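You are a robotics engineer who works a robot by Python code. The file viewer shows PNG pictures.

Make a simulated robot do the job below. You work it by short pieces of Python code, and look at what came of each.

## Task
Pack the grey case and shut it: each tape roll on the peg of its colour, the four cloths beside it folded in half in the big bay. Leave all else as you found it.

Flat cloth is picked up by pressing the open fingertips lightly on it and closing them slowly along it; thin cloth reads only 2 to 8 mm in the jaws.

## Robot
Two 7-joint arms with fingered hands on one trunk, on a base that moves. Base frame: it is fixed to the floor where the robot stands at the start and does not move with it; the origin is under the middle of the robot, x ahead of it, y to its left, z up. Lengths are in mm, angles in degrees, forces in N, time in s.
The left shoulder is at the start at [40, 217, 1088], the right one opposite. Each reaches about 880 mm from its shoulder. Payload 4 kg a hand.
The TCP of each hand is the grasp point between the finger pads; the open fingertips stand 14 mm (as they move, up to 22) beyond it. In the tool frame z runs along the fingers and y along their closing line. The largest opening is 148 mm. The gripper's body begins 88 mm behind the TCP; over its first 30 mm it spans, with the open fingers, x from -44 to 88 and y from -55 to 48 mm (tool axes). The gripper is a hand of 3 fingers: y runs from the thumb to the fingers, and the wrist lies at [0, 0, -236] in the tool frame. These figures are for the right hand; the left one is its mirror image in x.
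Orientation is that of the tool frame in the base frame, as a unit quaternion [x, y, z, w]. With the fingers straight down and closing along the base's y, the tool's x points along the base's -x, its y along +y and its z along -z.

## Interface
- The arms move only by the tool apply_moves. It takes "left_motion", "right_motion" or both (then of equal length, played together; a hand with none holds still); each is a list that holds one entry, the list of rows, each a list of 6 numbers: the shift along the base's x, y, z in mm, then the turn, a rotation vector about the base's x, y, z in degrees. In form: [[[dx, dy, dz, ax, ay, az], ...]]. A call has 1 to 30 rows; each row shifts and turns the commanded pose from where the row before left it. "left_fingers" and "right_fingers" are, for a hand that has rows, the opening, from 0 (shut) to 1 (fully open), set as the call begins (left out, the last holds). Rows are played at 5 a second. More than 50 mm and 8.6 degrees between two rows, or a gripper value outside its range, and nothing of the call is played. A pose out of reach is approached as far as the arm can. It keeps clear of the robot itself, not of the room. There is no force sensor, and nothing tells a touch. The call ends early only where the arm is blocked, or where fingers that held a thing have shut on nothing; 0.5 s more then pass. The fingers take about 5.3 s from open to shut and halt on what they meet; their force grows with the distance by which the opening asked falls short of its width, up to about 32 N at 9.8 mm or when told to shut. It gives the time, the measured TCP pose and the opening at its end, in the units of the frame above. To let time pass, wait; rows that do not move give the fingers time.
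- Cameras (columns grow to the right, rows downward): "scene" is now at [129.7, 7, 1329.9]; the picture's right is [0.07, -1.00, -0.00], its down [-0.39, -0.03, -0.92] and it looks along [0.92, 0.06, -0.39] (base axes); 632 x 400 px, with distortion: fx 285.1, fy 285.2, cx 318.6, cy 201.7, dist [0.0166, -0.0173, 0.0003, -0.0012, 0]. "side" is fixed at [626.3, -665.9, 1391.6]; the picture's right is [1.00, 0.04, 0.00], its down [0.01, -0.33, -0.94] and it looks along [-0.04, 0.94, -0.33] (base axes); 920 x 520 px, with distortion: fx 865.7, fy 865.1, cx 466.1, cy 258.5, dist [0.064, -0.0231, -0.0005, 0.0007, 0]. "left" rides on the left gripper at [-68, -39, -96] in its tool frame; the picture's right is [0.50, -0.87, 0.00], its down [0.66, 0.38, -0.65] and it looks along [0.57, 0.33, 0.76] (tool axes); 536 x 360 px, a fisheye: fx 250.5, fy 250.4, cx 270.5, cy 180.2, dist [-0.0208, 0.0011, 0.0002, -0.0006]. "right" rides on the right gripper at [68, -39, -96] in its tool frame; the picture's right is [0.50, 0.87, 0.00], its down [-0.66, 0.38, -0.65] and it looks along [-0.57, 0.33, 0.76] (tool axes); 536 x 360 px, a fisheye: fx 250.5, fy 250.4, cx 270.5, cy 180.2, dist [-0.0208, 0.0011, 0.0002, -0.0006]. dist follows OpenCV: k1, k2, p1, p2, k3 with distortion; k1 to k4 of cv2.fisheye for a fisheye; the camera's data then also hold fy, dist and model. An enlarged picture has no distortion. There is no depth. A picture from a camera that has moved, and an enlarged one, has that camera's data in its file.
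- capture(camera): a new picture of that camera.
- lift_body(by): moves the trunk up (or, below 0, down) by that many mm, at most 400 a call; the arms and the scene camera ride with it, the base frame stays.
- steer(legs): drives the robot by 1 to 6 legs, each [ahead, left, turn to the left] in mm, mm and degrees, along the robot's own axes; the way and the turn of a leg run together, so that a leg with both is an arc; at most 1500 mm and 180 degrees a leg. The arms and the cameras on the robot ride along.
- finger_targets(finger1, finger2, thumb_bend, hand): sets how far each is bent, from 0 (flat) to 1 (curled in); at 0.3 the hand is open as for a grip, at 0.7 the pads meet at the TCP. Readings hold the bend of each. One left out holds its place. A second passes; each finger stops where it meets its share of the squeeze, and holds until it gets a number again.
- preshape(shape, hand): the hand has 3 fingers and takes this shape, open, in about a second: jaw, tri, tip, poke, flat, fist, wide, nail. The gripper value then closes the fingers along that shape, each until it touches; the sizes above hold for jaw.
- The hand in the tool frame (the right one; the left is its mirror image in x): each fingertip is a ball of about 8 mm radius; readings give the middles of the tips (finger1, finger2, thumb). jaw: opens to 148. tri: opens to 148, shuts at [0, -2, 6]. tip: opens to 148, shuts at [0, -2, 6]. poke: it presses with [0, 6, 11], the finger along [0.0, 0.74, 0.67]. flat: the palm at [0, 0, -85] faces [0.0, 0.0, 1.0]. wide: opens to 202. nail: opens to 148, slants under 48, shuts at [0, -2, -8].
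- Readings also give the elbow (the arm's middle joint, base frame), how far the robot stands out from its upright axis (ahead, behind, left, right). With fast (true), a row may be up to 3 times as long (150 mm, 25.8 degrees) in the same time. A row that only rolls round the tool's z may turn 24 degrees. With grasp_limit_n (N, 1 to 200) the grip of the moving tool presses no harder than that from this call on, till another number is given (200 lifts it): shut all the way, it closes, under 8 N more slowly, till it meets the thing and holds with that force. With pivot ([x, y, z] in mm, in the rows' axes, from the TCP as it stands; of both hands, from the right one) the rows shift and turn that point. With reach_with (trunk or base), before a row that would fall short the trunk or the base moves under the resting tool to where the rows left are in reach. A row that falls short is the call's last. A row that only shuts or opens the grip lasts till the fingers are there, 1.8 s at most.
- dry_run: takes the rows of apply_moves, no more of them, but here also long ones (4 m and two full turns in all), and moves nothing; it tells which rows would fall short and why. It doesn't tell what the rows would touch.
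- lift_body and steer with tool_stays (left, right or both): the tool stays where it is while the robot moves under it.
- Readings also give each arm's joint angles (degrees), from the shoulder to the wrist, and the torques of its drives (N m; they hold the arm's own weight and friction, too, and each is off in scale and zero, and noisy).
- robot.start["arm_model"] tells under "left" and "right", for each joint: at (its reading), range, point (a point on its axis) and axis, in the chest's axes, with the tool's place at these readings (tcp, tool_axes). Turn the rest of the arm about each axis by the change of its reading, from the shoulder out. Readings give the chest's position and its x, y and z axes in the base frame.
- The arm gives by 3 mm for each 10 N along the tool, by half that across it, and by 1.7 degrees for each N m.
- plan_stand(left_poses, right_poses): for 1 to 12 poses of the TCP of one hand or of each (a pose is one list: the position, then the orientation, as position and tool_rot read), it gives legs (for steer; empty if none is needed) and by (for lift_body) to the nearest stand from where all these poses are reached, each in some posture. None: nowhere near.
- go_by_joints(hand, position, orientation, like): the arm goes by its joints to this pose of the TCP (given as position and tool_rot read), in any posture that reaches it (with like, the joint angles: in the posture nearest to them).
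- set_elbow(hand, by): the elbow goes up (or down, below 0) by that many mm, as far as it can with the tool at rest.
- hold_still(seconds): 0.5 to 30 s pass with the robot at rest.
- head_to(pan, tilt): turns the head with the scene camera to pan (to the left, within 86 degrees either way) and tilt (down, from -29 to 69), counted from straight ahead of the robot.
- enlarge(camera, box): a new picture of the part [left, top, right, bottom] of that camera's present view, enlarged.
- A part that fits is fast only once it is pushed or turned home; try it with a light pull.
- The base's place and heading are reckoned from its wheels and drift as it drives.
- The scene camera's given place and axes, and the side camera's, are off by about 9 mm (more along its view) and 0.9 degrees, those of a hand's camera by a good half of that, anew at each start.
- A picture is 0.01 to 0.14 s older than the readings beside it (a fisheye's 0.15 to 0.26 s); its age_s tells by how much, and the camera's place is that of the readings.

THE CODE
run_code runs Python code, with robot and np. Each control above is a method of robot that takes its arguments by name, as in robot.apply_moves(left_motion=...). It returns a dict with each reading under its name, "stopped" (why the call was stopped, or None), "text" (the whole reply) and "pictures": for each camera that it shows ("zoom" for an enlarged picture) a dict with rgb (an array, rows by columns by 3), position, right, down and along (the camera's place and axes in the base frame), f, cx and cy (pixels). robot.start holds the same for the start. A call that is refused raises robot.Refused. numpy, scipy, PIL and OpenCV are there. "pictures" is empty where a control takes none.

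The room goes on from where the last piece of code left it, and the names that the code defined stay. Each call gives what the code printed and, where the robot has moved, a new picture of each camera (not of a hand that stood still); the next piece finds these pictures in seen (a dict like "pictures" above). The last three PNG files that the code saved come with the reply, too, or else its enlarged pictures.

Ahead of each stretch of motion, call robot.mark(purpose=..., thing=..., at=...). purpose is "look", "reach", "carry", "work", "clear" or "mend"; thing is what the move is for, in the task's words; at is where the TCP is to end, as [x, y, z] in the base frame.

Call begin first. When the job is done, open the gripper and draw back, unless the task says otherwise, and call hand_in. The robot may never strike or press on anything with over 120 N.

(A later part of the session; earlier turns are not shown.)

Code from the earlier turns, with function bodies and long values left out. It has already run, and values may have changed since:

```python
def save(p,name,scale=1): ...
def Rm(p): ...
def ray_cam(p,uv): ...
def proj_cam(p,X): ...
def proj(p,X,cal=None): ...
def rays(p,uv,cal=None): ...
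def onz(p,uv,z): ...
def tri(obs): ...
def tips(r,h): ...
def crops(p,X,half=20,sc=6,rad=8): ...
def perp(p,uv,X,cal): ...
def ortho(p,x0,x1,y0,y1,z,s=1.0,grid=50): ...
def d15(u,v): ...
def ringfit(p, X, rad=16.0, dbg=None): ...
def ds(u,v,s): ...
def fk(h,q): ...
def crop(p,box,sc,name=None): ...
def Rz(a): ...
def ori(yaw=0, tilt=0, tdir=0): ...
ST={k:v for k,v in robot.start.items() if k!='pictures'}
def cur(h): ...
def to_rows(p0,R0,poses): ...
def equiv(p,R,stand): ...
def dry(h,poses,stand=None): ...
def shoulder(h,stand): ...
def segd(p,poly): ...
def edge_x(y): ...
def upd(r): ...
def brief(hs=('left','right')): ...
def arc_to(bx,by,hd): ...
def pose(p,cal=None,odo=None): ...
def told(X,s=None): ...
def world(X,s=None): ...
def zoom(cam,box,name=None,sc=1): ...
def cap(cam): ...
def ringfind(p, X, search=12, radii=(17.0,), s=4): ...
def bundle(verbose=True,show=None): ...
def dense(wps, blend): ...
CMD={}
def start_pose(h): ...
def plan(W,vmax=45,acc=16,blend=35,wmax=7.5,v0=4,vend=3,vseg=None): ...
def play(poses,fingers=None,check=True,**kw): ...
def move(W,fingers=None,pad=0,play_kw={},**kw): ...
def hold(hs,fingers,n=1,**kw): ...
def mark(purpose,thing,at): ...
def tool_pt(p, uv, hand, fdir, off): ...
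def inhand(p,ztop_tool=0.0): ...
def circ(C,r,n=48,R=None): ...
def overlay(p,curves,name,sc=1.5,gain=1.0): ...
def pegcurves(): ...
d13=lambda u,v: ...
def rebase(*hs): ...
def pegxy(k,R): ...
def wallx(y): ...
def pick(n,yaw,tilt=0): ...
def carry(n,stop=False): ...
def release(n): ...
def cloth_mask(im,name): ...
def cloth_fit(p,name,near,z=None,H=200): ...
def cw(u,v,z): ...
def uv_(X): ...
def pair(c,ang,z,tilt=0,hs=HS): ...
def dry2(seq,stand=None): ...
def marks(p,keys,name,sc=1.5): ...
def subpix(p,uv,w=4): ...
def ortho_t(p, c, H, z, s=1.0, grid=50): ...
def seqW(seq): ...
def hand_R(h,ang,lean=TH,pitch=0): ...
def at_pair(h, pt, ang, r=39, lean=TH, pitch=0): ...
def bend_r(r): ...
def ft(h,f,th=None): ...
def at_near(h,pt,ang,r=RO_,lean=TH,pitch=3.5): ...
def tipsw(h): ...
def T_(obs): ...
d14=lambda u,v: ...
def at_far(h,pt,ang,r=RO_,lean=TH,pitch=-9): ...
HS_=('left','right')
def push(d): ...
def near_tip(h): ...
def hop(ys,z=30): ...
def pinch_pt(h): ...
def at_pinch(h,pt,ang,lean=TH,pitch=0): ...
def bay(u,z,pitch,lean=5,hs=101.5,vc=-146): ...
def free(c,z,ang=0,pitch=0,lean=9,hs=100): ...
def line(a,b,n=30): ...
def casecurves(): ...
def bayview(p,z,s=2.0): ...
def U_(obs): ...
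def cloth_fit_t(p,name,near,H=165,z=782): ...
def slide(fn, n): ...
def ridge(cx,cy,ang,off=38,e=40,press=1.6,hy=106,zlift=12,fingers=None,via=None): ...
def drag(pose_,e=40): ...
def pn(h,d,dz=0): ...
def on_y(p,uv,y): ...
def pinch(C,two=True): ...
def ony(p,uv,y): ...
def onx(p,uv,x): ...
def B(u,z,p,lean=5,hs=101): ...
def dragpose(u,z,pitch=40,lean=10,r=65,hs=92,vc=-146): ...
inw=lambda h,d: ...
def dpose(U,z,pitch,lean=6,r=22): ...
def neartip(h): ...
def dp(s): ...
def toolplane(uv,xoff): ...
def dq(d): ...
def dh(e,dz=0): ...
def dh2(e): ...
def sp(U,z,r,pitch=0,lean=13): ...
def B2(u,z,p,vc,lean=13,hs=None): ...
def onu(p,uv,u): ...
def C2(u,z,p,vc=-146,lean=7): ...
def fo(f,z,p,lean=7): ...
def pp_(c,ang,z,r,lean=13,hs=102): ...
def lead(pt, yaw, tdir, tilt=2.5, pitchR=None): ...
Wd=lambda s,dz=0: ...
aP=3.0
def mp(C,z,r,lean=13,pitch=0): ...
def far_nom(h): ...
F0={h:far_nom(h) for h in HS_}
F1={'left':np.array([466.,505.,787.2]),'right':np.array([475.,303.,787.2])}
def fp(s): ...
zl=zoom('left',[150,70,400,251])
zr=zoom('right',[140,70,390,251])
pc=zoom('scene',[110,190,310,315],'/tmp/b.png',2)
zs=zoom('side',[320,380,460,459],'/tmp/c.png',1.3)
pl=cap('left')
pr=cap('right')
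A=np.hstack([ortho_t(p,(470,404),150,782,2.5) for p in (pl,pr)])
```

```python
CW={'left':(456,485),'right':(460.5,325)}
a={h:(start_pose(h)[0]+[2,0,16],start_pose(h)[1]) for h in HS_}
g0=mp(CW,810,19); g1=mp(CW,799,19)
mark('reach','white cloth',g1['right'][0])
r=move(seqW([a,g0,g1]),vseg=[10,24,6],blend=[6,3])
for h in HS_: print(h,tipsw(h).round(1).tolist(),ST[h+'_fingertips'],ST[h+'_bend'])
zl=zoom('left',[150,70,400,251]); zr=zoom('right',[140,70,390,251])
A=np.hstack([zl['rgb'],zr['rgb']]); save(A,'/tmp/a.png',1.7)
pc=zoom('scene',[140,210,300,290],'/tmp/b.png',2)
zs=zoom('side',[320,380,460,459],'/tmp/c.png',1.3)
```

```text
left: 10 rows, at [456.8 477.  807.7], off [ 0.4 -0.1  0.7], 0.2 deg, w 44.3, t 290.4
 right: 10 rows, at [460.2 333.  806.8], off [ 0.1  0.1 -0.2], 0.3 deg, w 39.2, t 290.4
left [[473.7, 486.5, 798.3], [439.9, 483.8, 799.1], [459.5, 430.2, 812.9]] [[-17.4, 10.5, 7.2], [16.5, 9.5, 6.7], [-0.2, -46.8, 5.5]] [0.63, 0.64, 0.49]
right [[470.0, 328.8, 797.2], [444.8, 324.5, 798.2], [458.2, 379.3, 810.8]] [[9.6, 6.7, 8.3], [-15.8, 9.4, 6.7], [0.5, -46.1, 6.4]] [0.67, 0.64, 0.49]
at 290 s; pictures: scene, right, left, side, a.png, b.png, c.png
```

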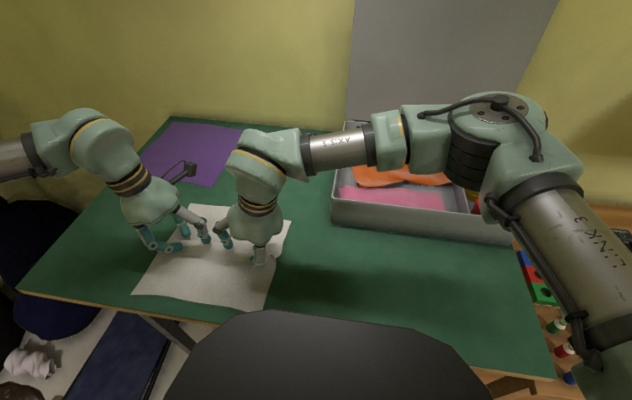

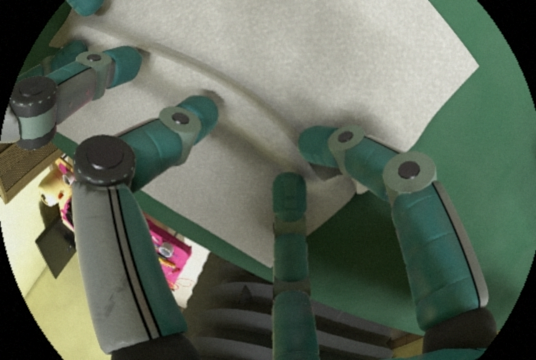

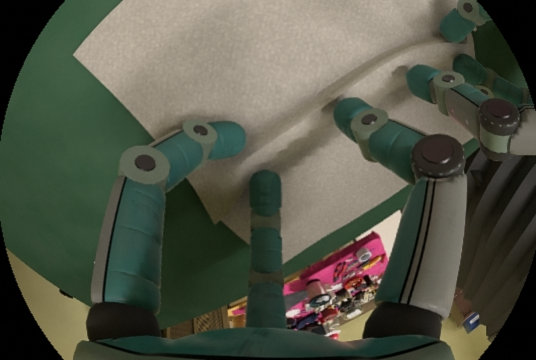

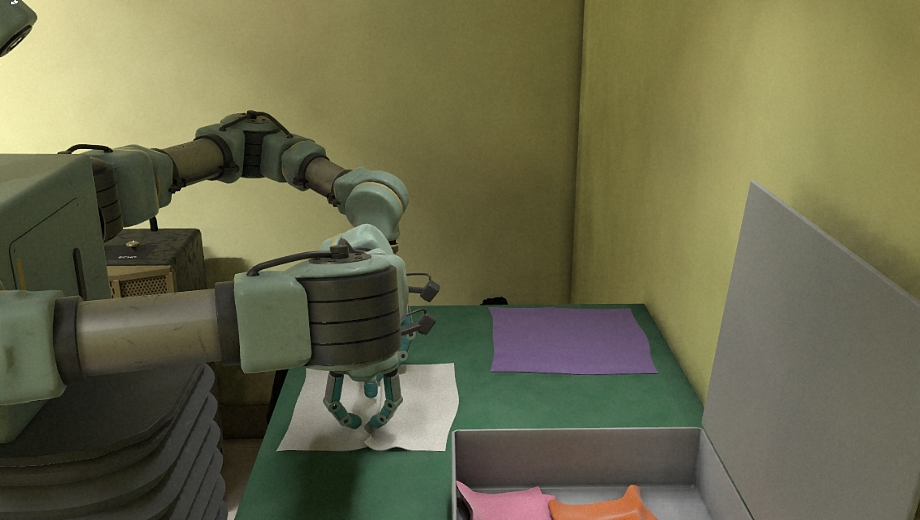

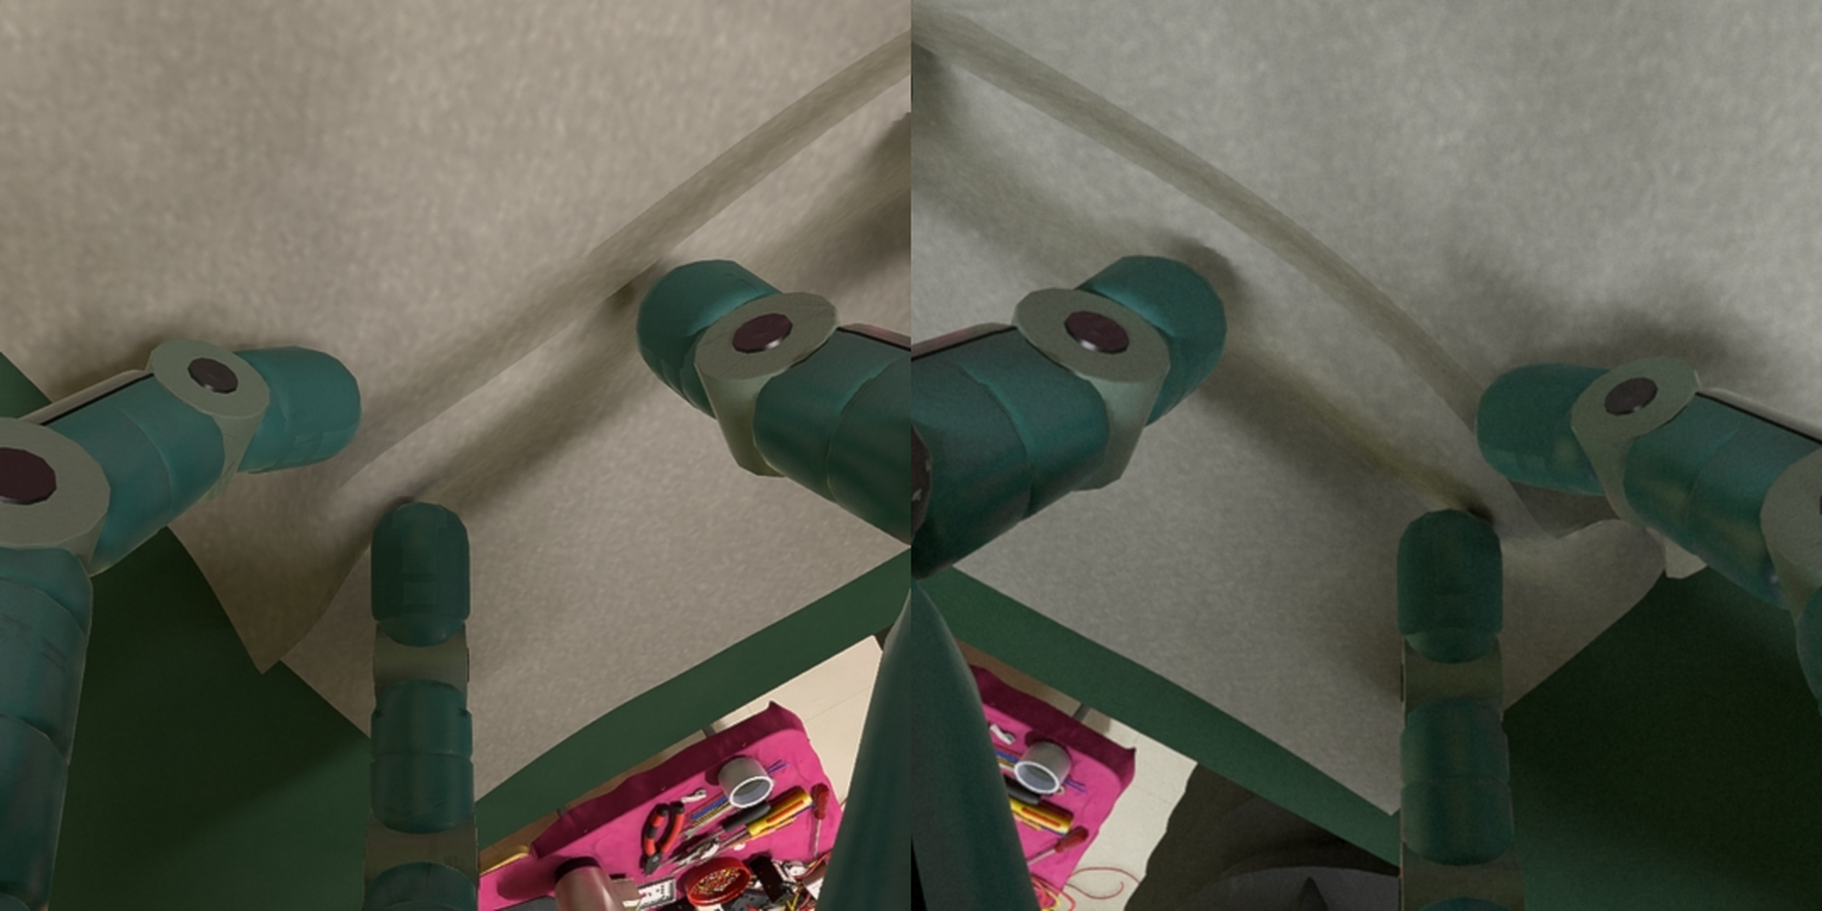

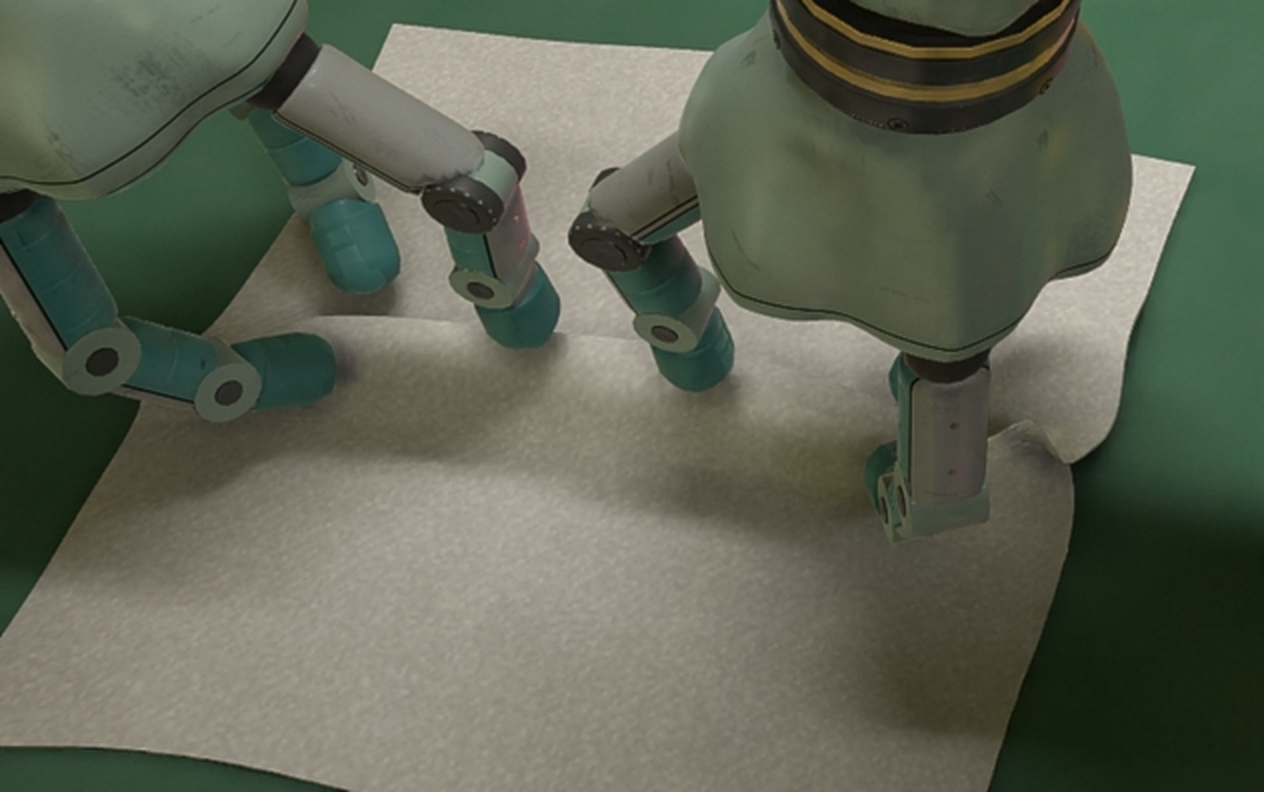

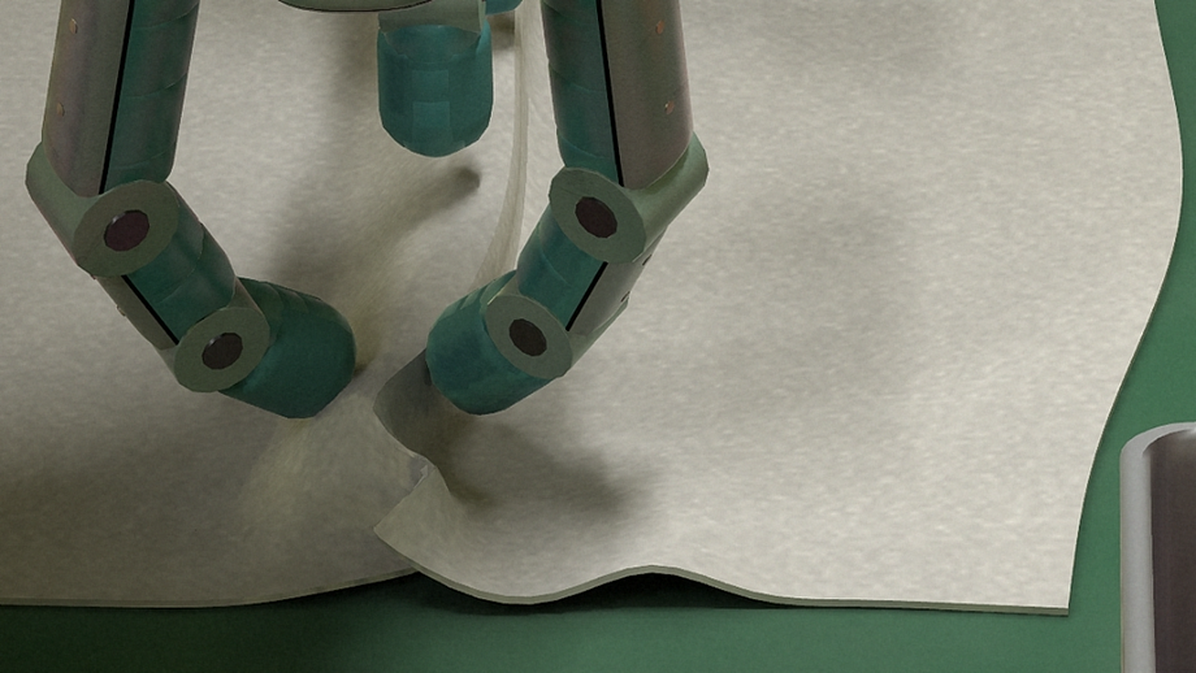

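```python
g2=mp(CW,{'left':789.4,'right':790.8},19)
mark('work','white cloth',g2['right'][0])
r=move(seqW([g2]),vmax=5)
for h in HS_: print(h,tipsw(h).round(1).tolist())
ft('left',0.715); ft('right',0.715)
zl=zoom('left',[150,70,400,251]); zr=zoom('right',[140,70,390,251])
A=np.hstack([zl['rgb'],zr['rgb']]); save(A,'/tmp/a.png',1.7)
pl=cap('left'); pr=cap('right')
A=np.hstack([ortho_t(p,(470,404),150,782,2.5) for p in (pl,pr)]); save(A,'/tmp/b.png')
zs=zoom('side',[320,380,460,459],'/tmp/c.png',1.3)
for h in HS_: print(h,tipsw(h).round(1).tolist())
```

```text
left: 2 rows, at [457.2 476.7 798.7], off [ 0.8 -0.4  1.3], 0.2 deg, w 44.1, t 291.3
 right: 2 rows, at [459.9 332.8 799.1], off [-0.2 -0.1  0.3], 0.3 deg, w 39.4, t 291.3
left [[472.5, 485.6, 789.8], [440.3, 483.5, 790.0], [460.0, 429.9, 803.9]]
right [[469.7, 328.6, 789.5], [444.5, 324.3, 790.5], [457.9, 379.1, 803.1]]
  left bend [0.69, 0.69, 0.49] tips [[-7.6, 4.0, 5.6], [7.9, 4.2, 5.6], [-0.2, -46.8, 5.5]] off [ 0.4 -0.6  0.2] pair z [791.2 791.2] t 292.3
  right bend [0.7, 0.69, 0.49] tips [[7.6, 3.5, 6.0], [-8.1, 4.5, 5.4], [0.5, -46.1, 6.4]] off [ 0.  -0.4 -0.2] pair z [791.9 792.4] t 293.2
left [[464.3, 479.5, 791.4], [448.8, 478.9, 791.4], [459.6, 429.7, 803.0]]
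right [[467.8, 330.8, 791.9], [452.2, 328.9, 792.4], [458.1, 378.8, 802.6]]
at 293 s; pictures: scene, right, left, side, a.png, b.png, c.png
```

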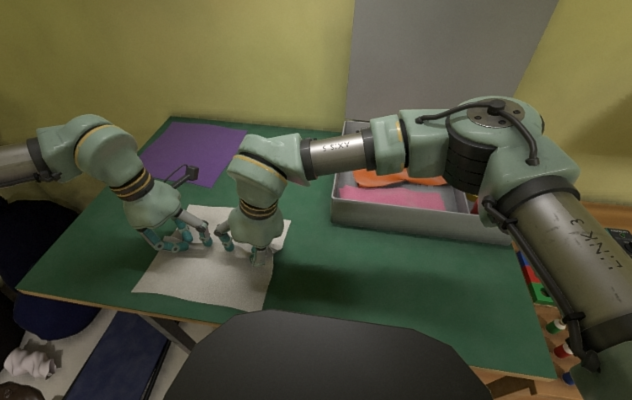

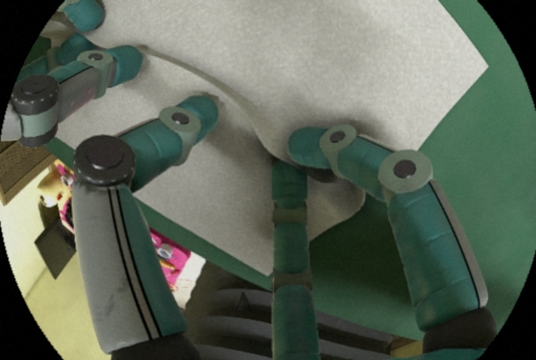

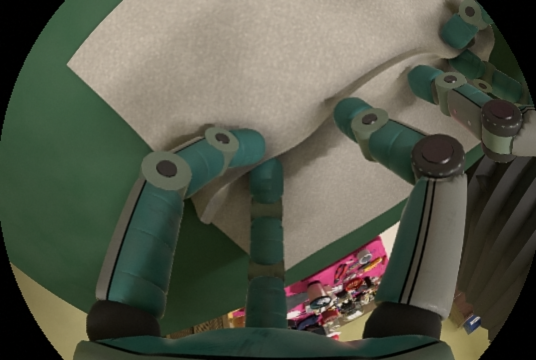

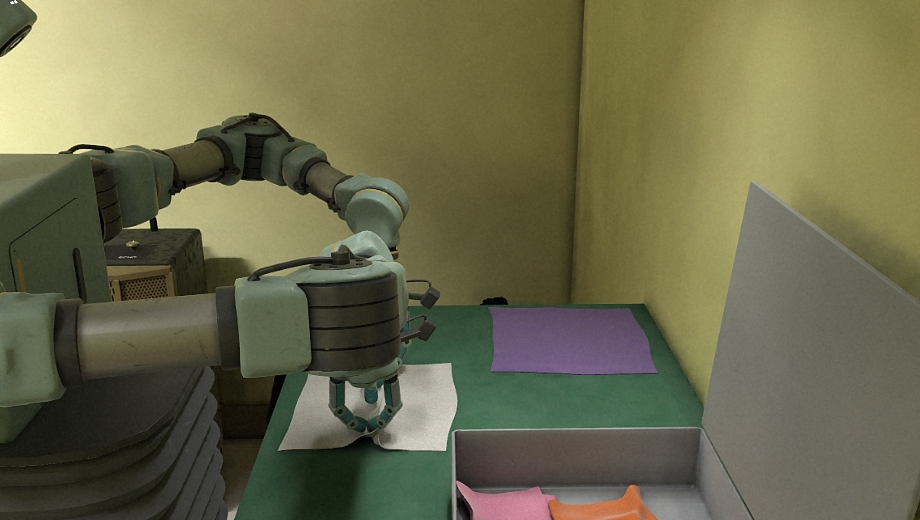

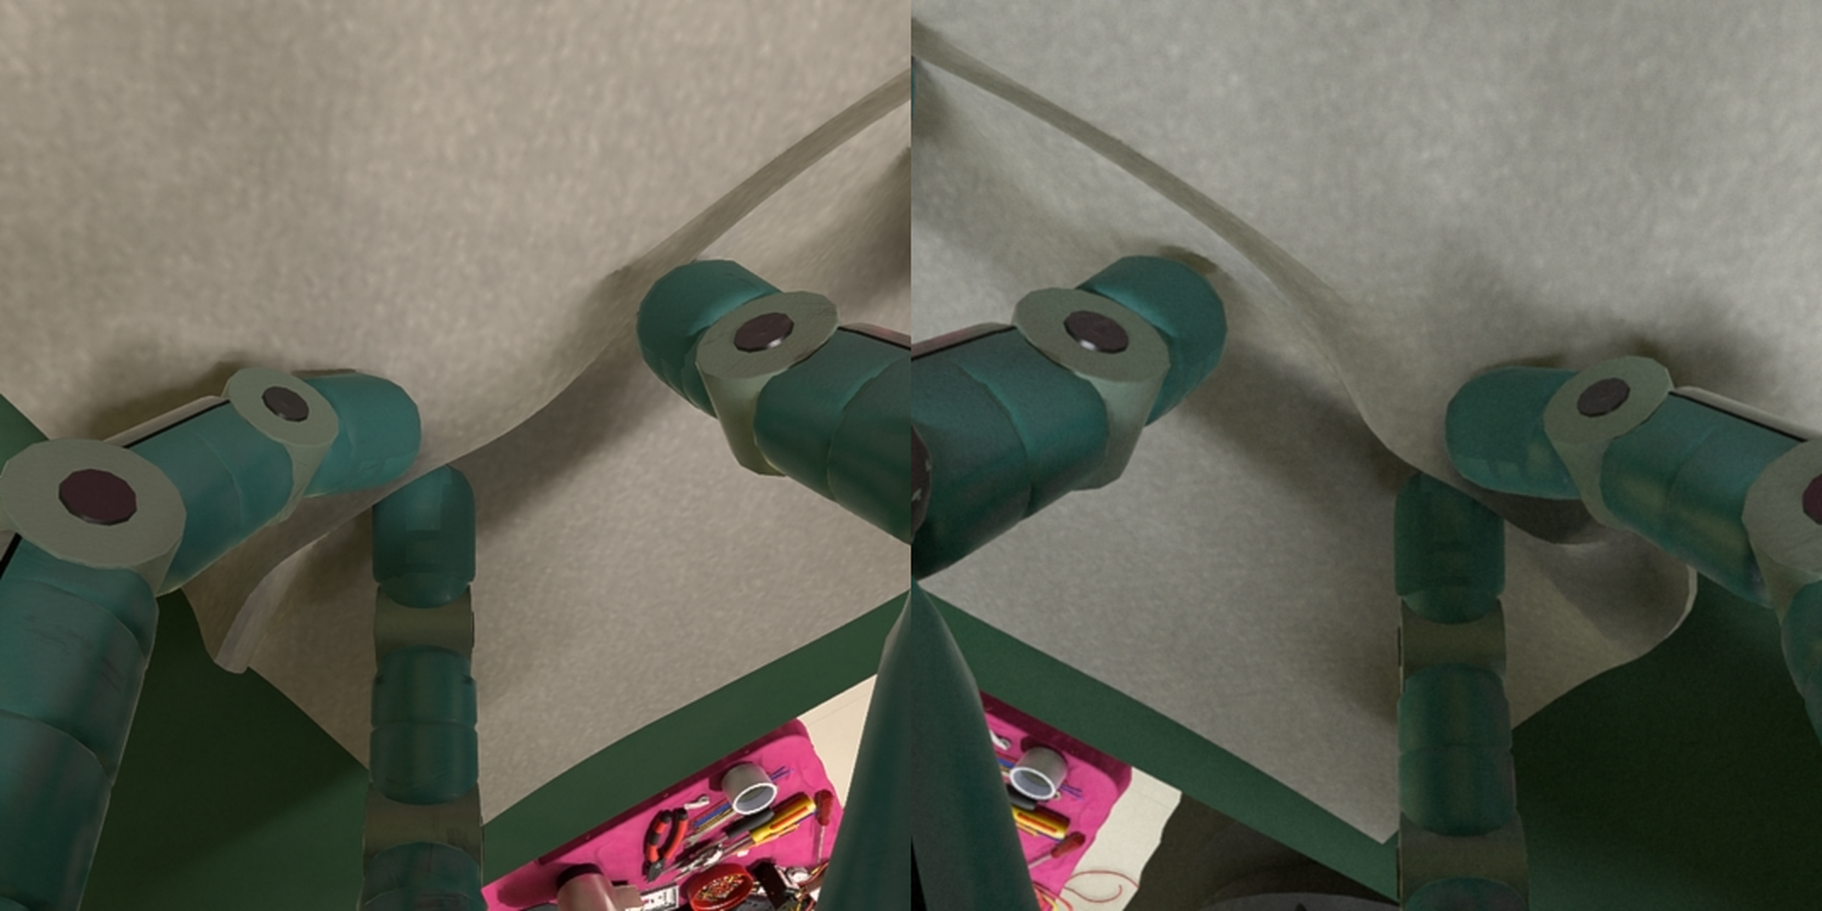

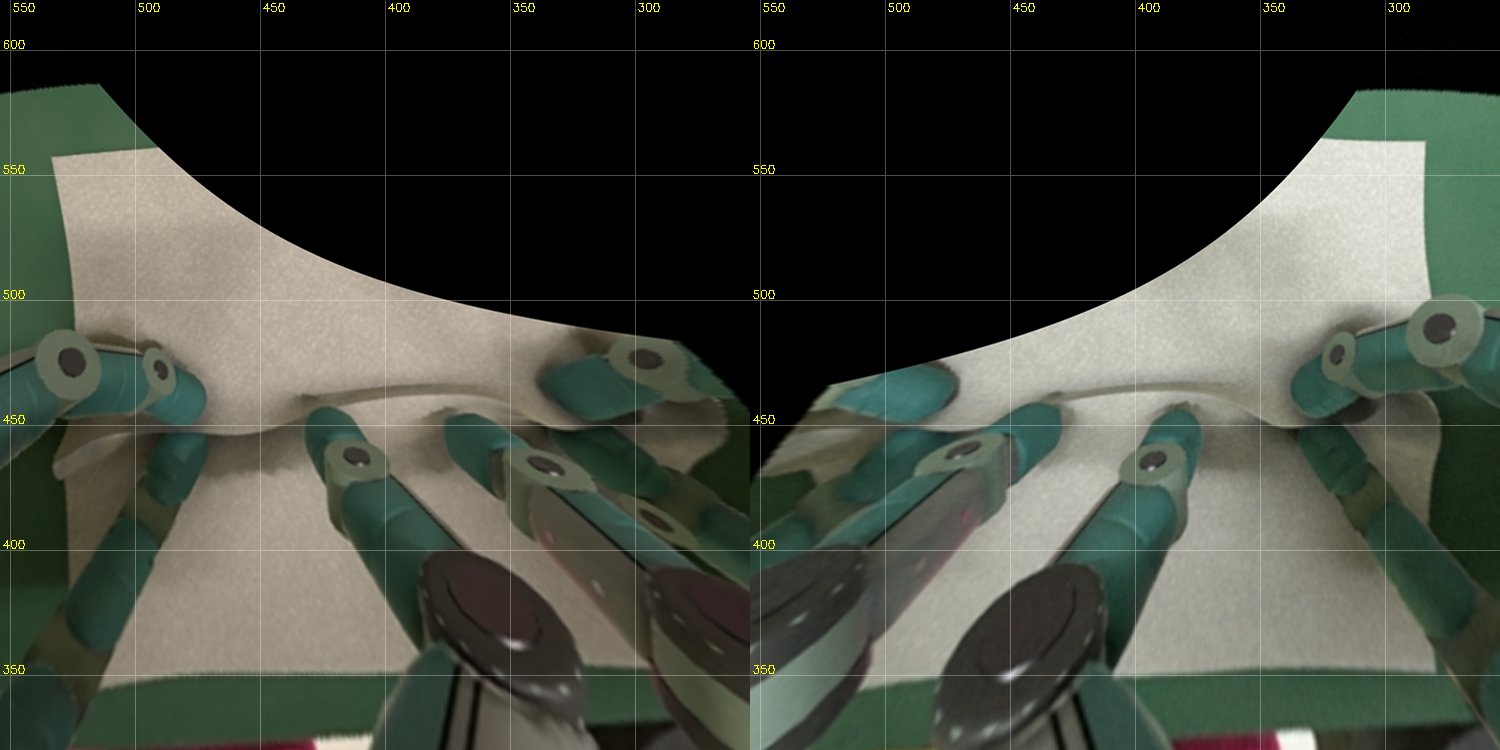

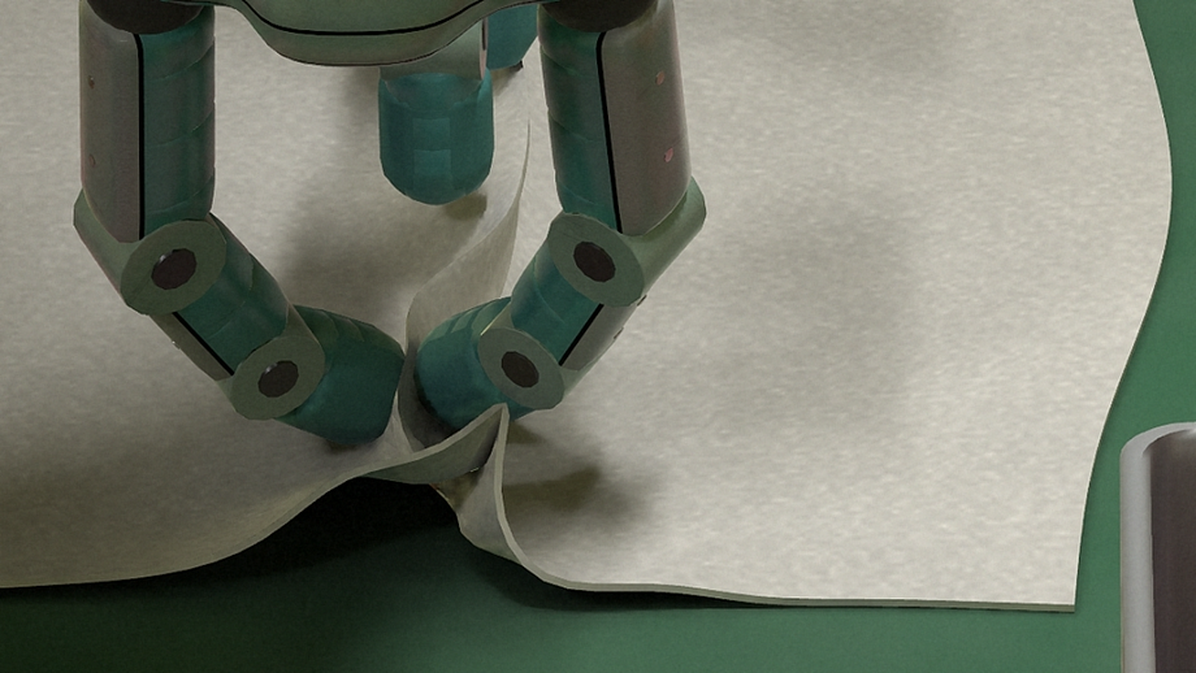

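```python
rebase(*HS_)
P0={h:pinch_pt(h) for h in HS_}; c=(P0['left']+P0['right'])/2; hs0=np.linalg.norm((P0['left']-P0['right'])[:2])/2; print(c,hs0)
seq=[free(c,830,1.5,0,13,hs0+3),free((c[0]+20,c[1]-25),945,2.5,0,11,hs0+4.5)]
mark('carry','white cloth',seq[-1]['right'][0])
r=move(seqW(seq),vseg=[14,25],acc=7)
zs=zoom('side',[310,290,450,480],'/tmp/a.png')
pc=zoom('scene',[120,150,310,270],'/tmp/b.png',1.6)
```

```text
[458.5   404.5   791.454] 74.56443181195051
 left: 10 rows, at [474.7 456.2 951.7], off [-0.5  0.5  0. ], 0.3 deg, w 36.4, t 295.8
 right: 10 rows, at [481.5 303.5 951.6], off [-0.3  0.2 -0.1], 0.2 deg, w 34.4, t 295.8
at 296 s; pictures: scene, right, left, side, a.png, b.png
```

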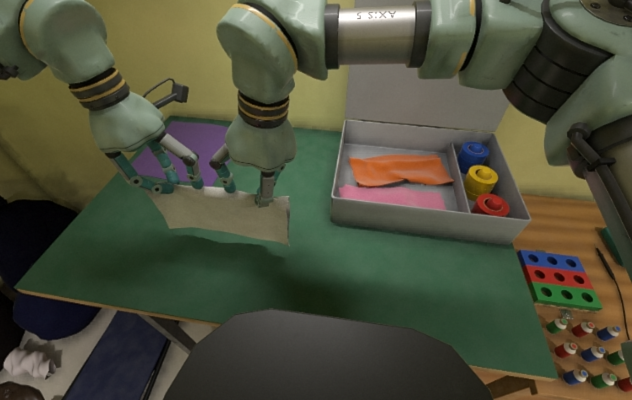

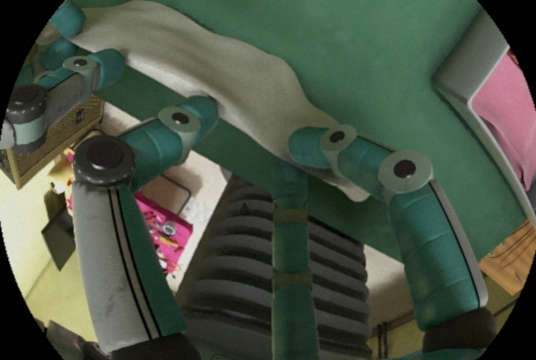

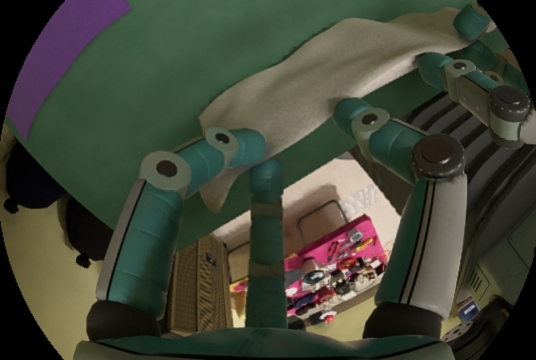

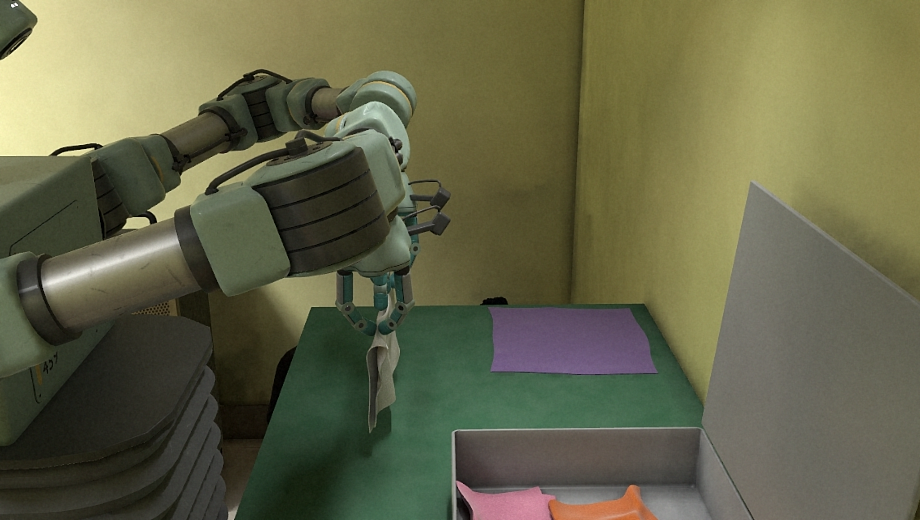

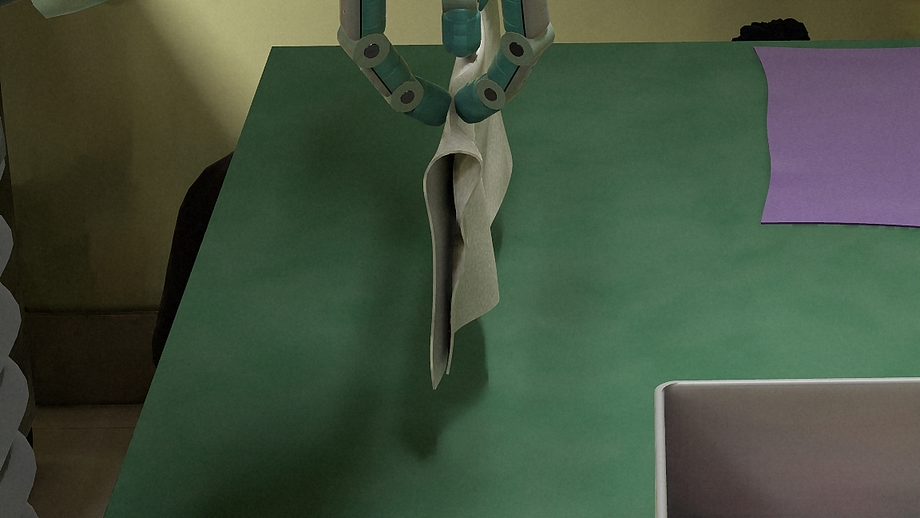

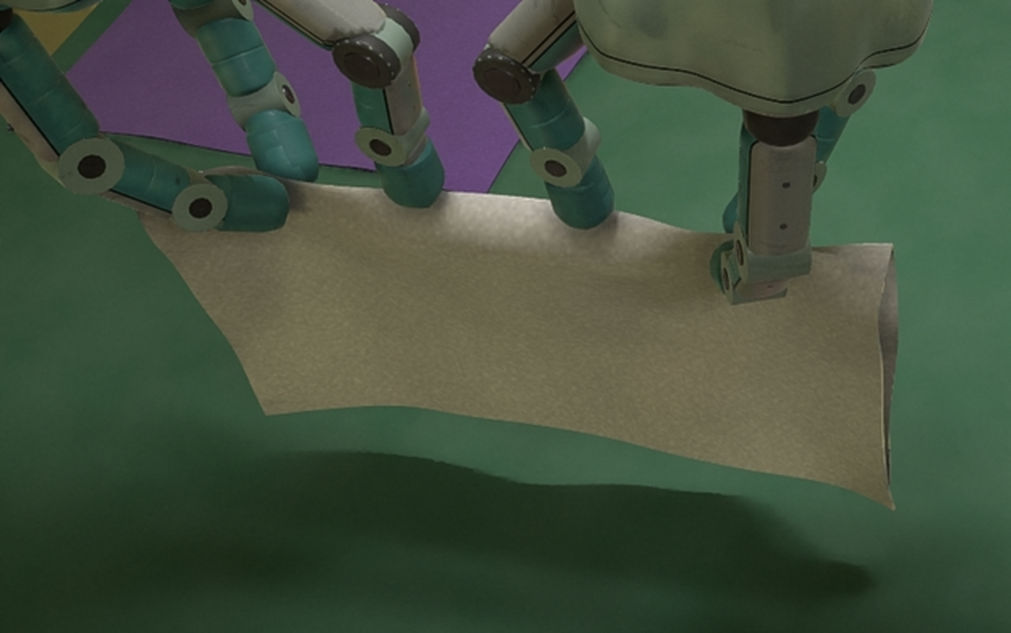

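```python
hsW=hs0+4.5
def B(u,z,p,lean=9,vc=-144): return bay(u,z,p,lean,hsW,vc)
seq=[free((505,290),996,3,3,10,hsW),B(130,1000,16),B(200,975,22),B(220,936,24)]
lay=[B(216,918,24),B(198,902,24),B(160,869,23),B(120,836,21),B(97,818,19),B(87,811,18)]
print(dry2(seq+lay))
mark('carry','white cloth',lay[-1]['right'][0])
r=move(seqW(seq),vmax=36,acc=8,vseg=[32,36,22,14],pad=1)
pc=zoom('scene',[320,80,540,218],'/tmp/a.png',2)
```

```text
every row is in reach
 left: 22 rows, at [801.  141.3 941.1], off [-0.2  1.  -0.9], 0.3 deg, w 36.4, t 302.5
 right: 22 rows, at [809.5 -11.2 942. ], off [-0.1  0.4  0. ], 0.4 deg, w 34.6, t 302.5
at 303 s; pictures: scene, right, left, side, a.png
```

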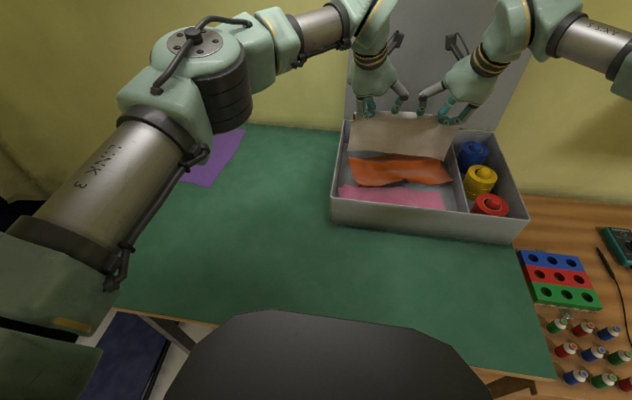

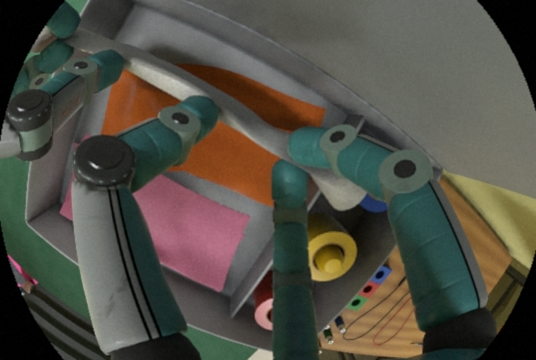

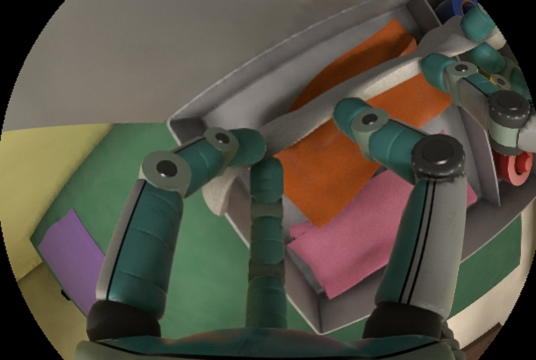

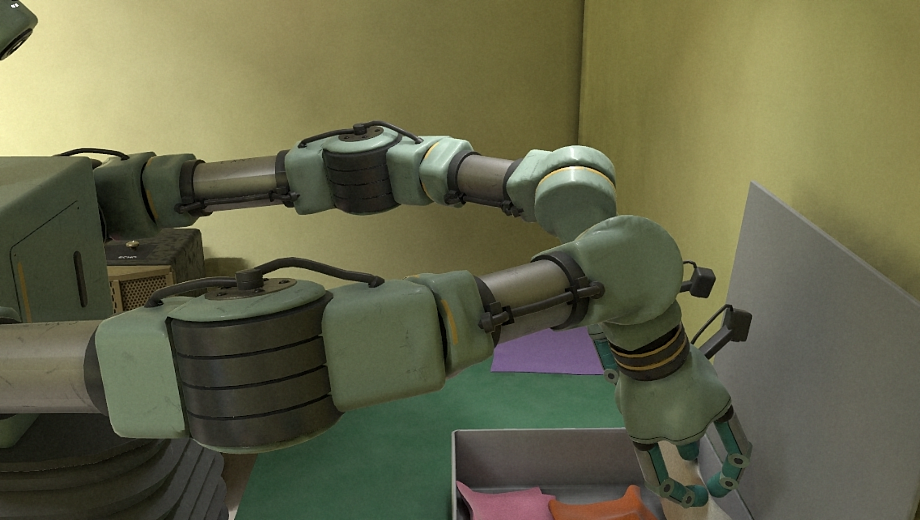

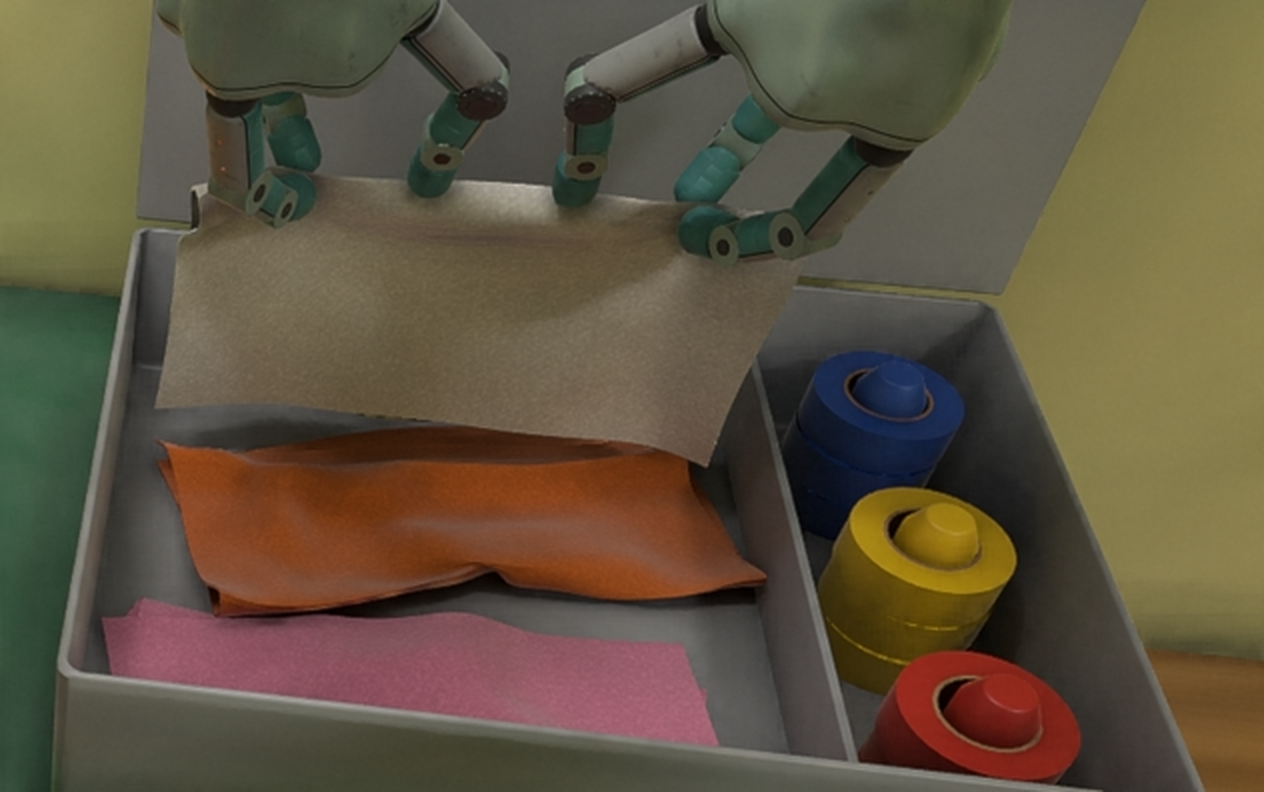

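```python
lay=[B(206,922,23),B(190,905,22),B(151,869,20),B(112,837,17),B(89,819,14),B(79,812,12)]
print(dry2(lay))
r=move(seqW(lay),vmax=16,acc=5,blend=12)
pl=cap('left'); pr=cap('right'); pc=zoom('scene',[320,120,500,233],'/tmp/b.png',2)
A0=np.hstack([bayview(pl,800),bayview(pr,800),bayview(pc,800)]); save(A0,'/tmp/a.png',1.0)
```

```text
every row is in reach
 left: 14 rows, at [661.5 133.9 818. ], off [-0.3  1.3 -0.4], 0.1 deg, w 36.2, t 306.5
 right: 14 rows, at [669.9 -19.  818.4], off [-0.2  0.3 -0. ], 0.1 deg, w 34.6, t 306.5
at 306 s; pictures: scene, right, left, side, b.png, a.png
```

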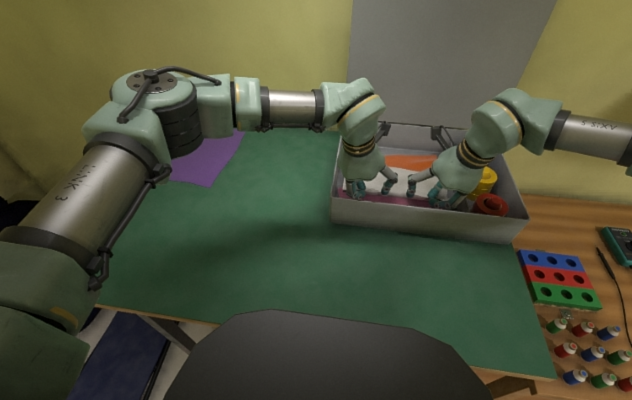

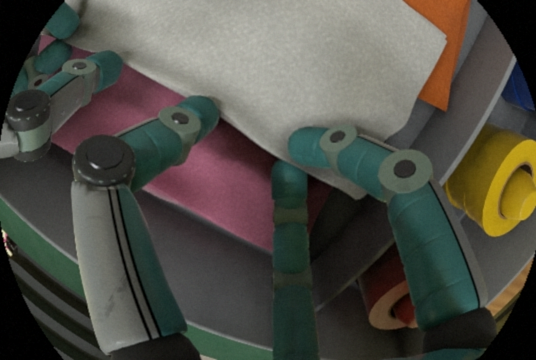

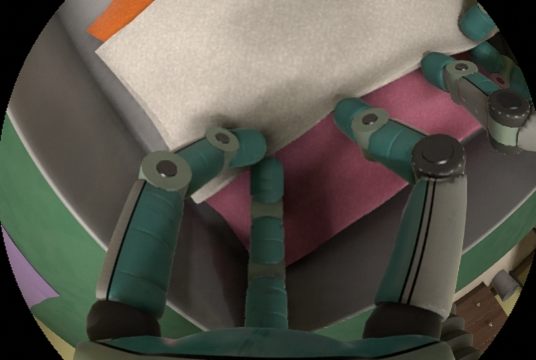

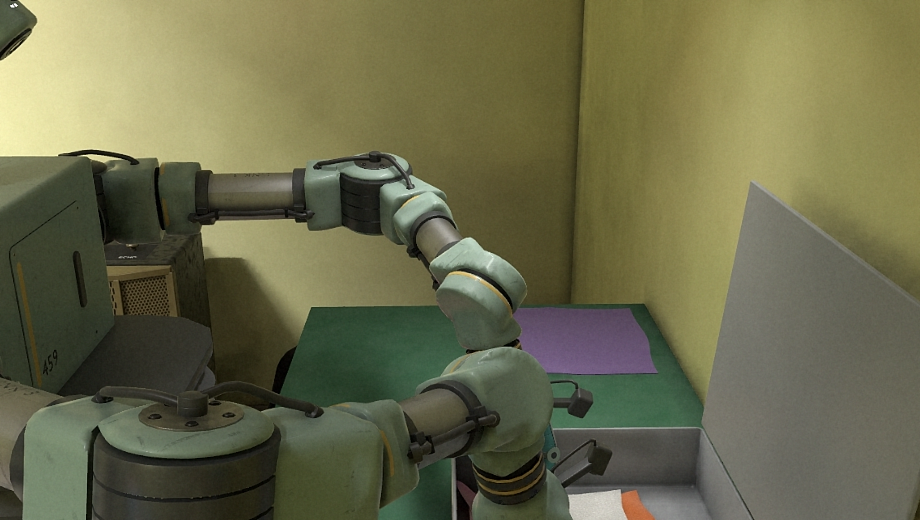

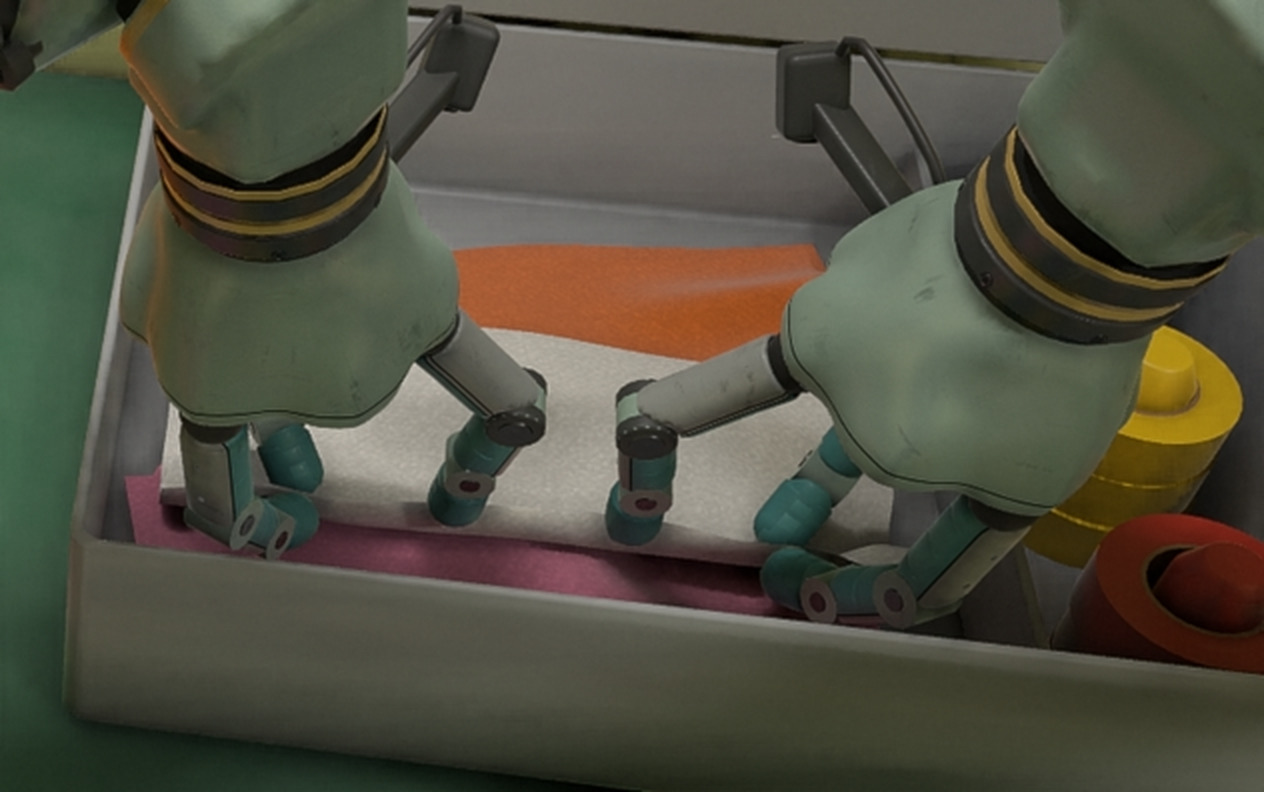

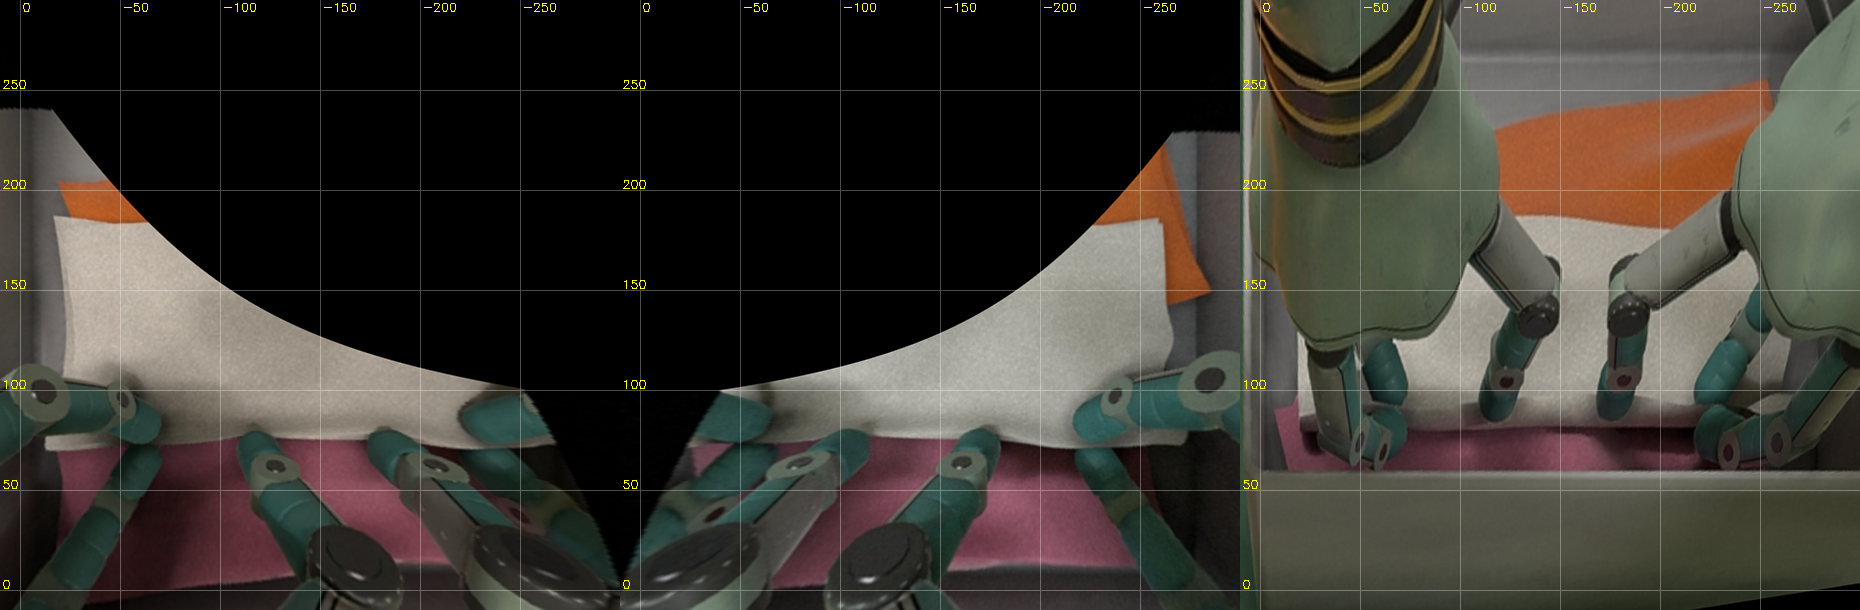

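```python
s0={h:start_pose(h) for h in HS_}
s1=B(77,820,9); s2=B(78,880,6)
mark('clear','white cloth',s2['right'][0])
L=plan(seqW([s1,s2]),vmax=20,acc=6,blend=5)
L={h:[s0[h]]*3+L[h] for h in HS_}
r=play(L,{'left':30,'right':30})
pl=cap('left'); pr=cap('right'); pc=zoom('scene',[320,120,500,233])
A0=np.hstack([bayview(pl,800),bayview(pr,800),bayview(pc,800)]); save(A0,'/tmp/a.png',1.0)
zp=zoom('side',[475,295,675,390],'/tmp/b.png',1.3)
zq=zoom('scene',[110,110,260,204],'/tmp/c.png',1.3)
```

```text
left: 9 rows, at [661.1 133.2 886. ], off [-0.3  0.6 -0.5], 0.4 deg, w 30.1, t 309.4
 right: 9 rows, at [669.6 -18.8 887. ], off [-0.2  0.5  0.5], 0.2 deg, w 30.8, t 309.4
at 309 s; pictures: scene, right, left, side, a.png, b.png, c.png
```

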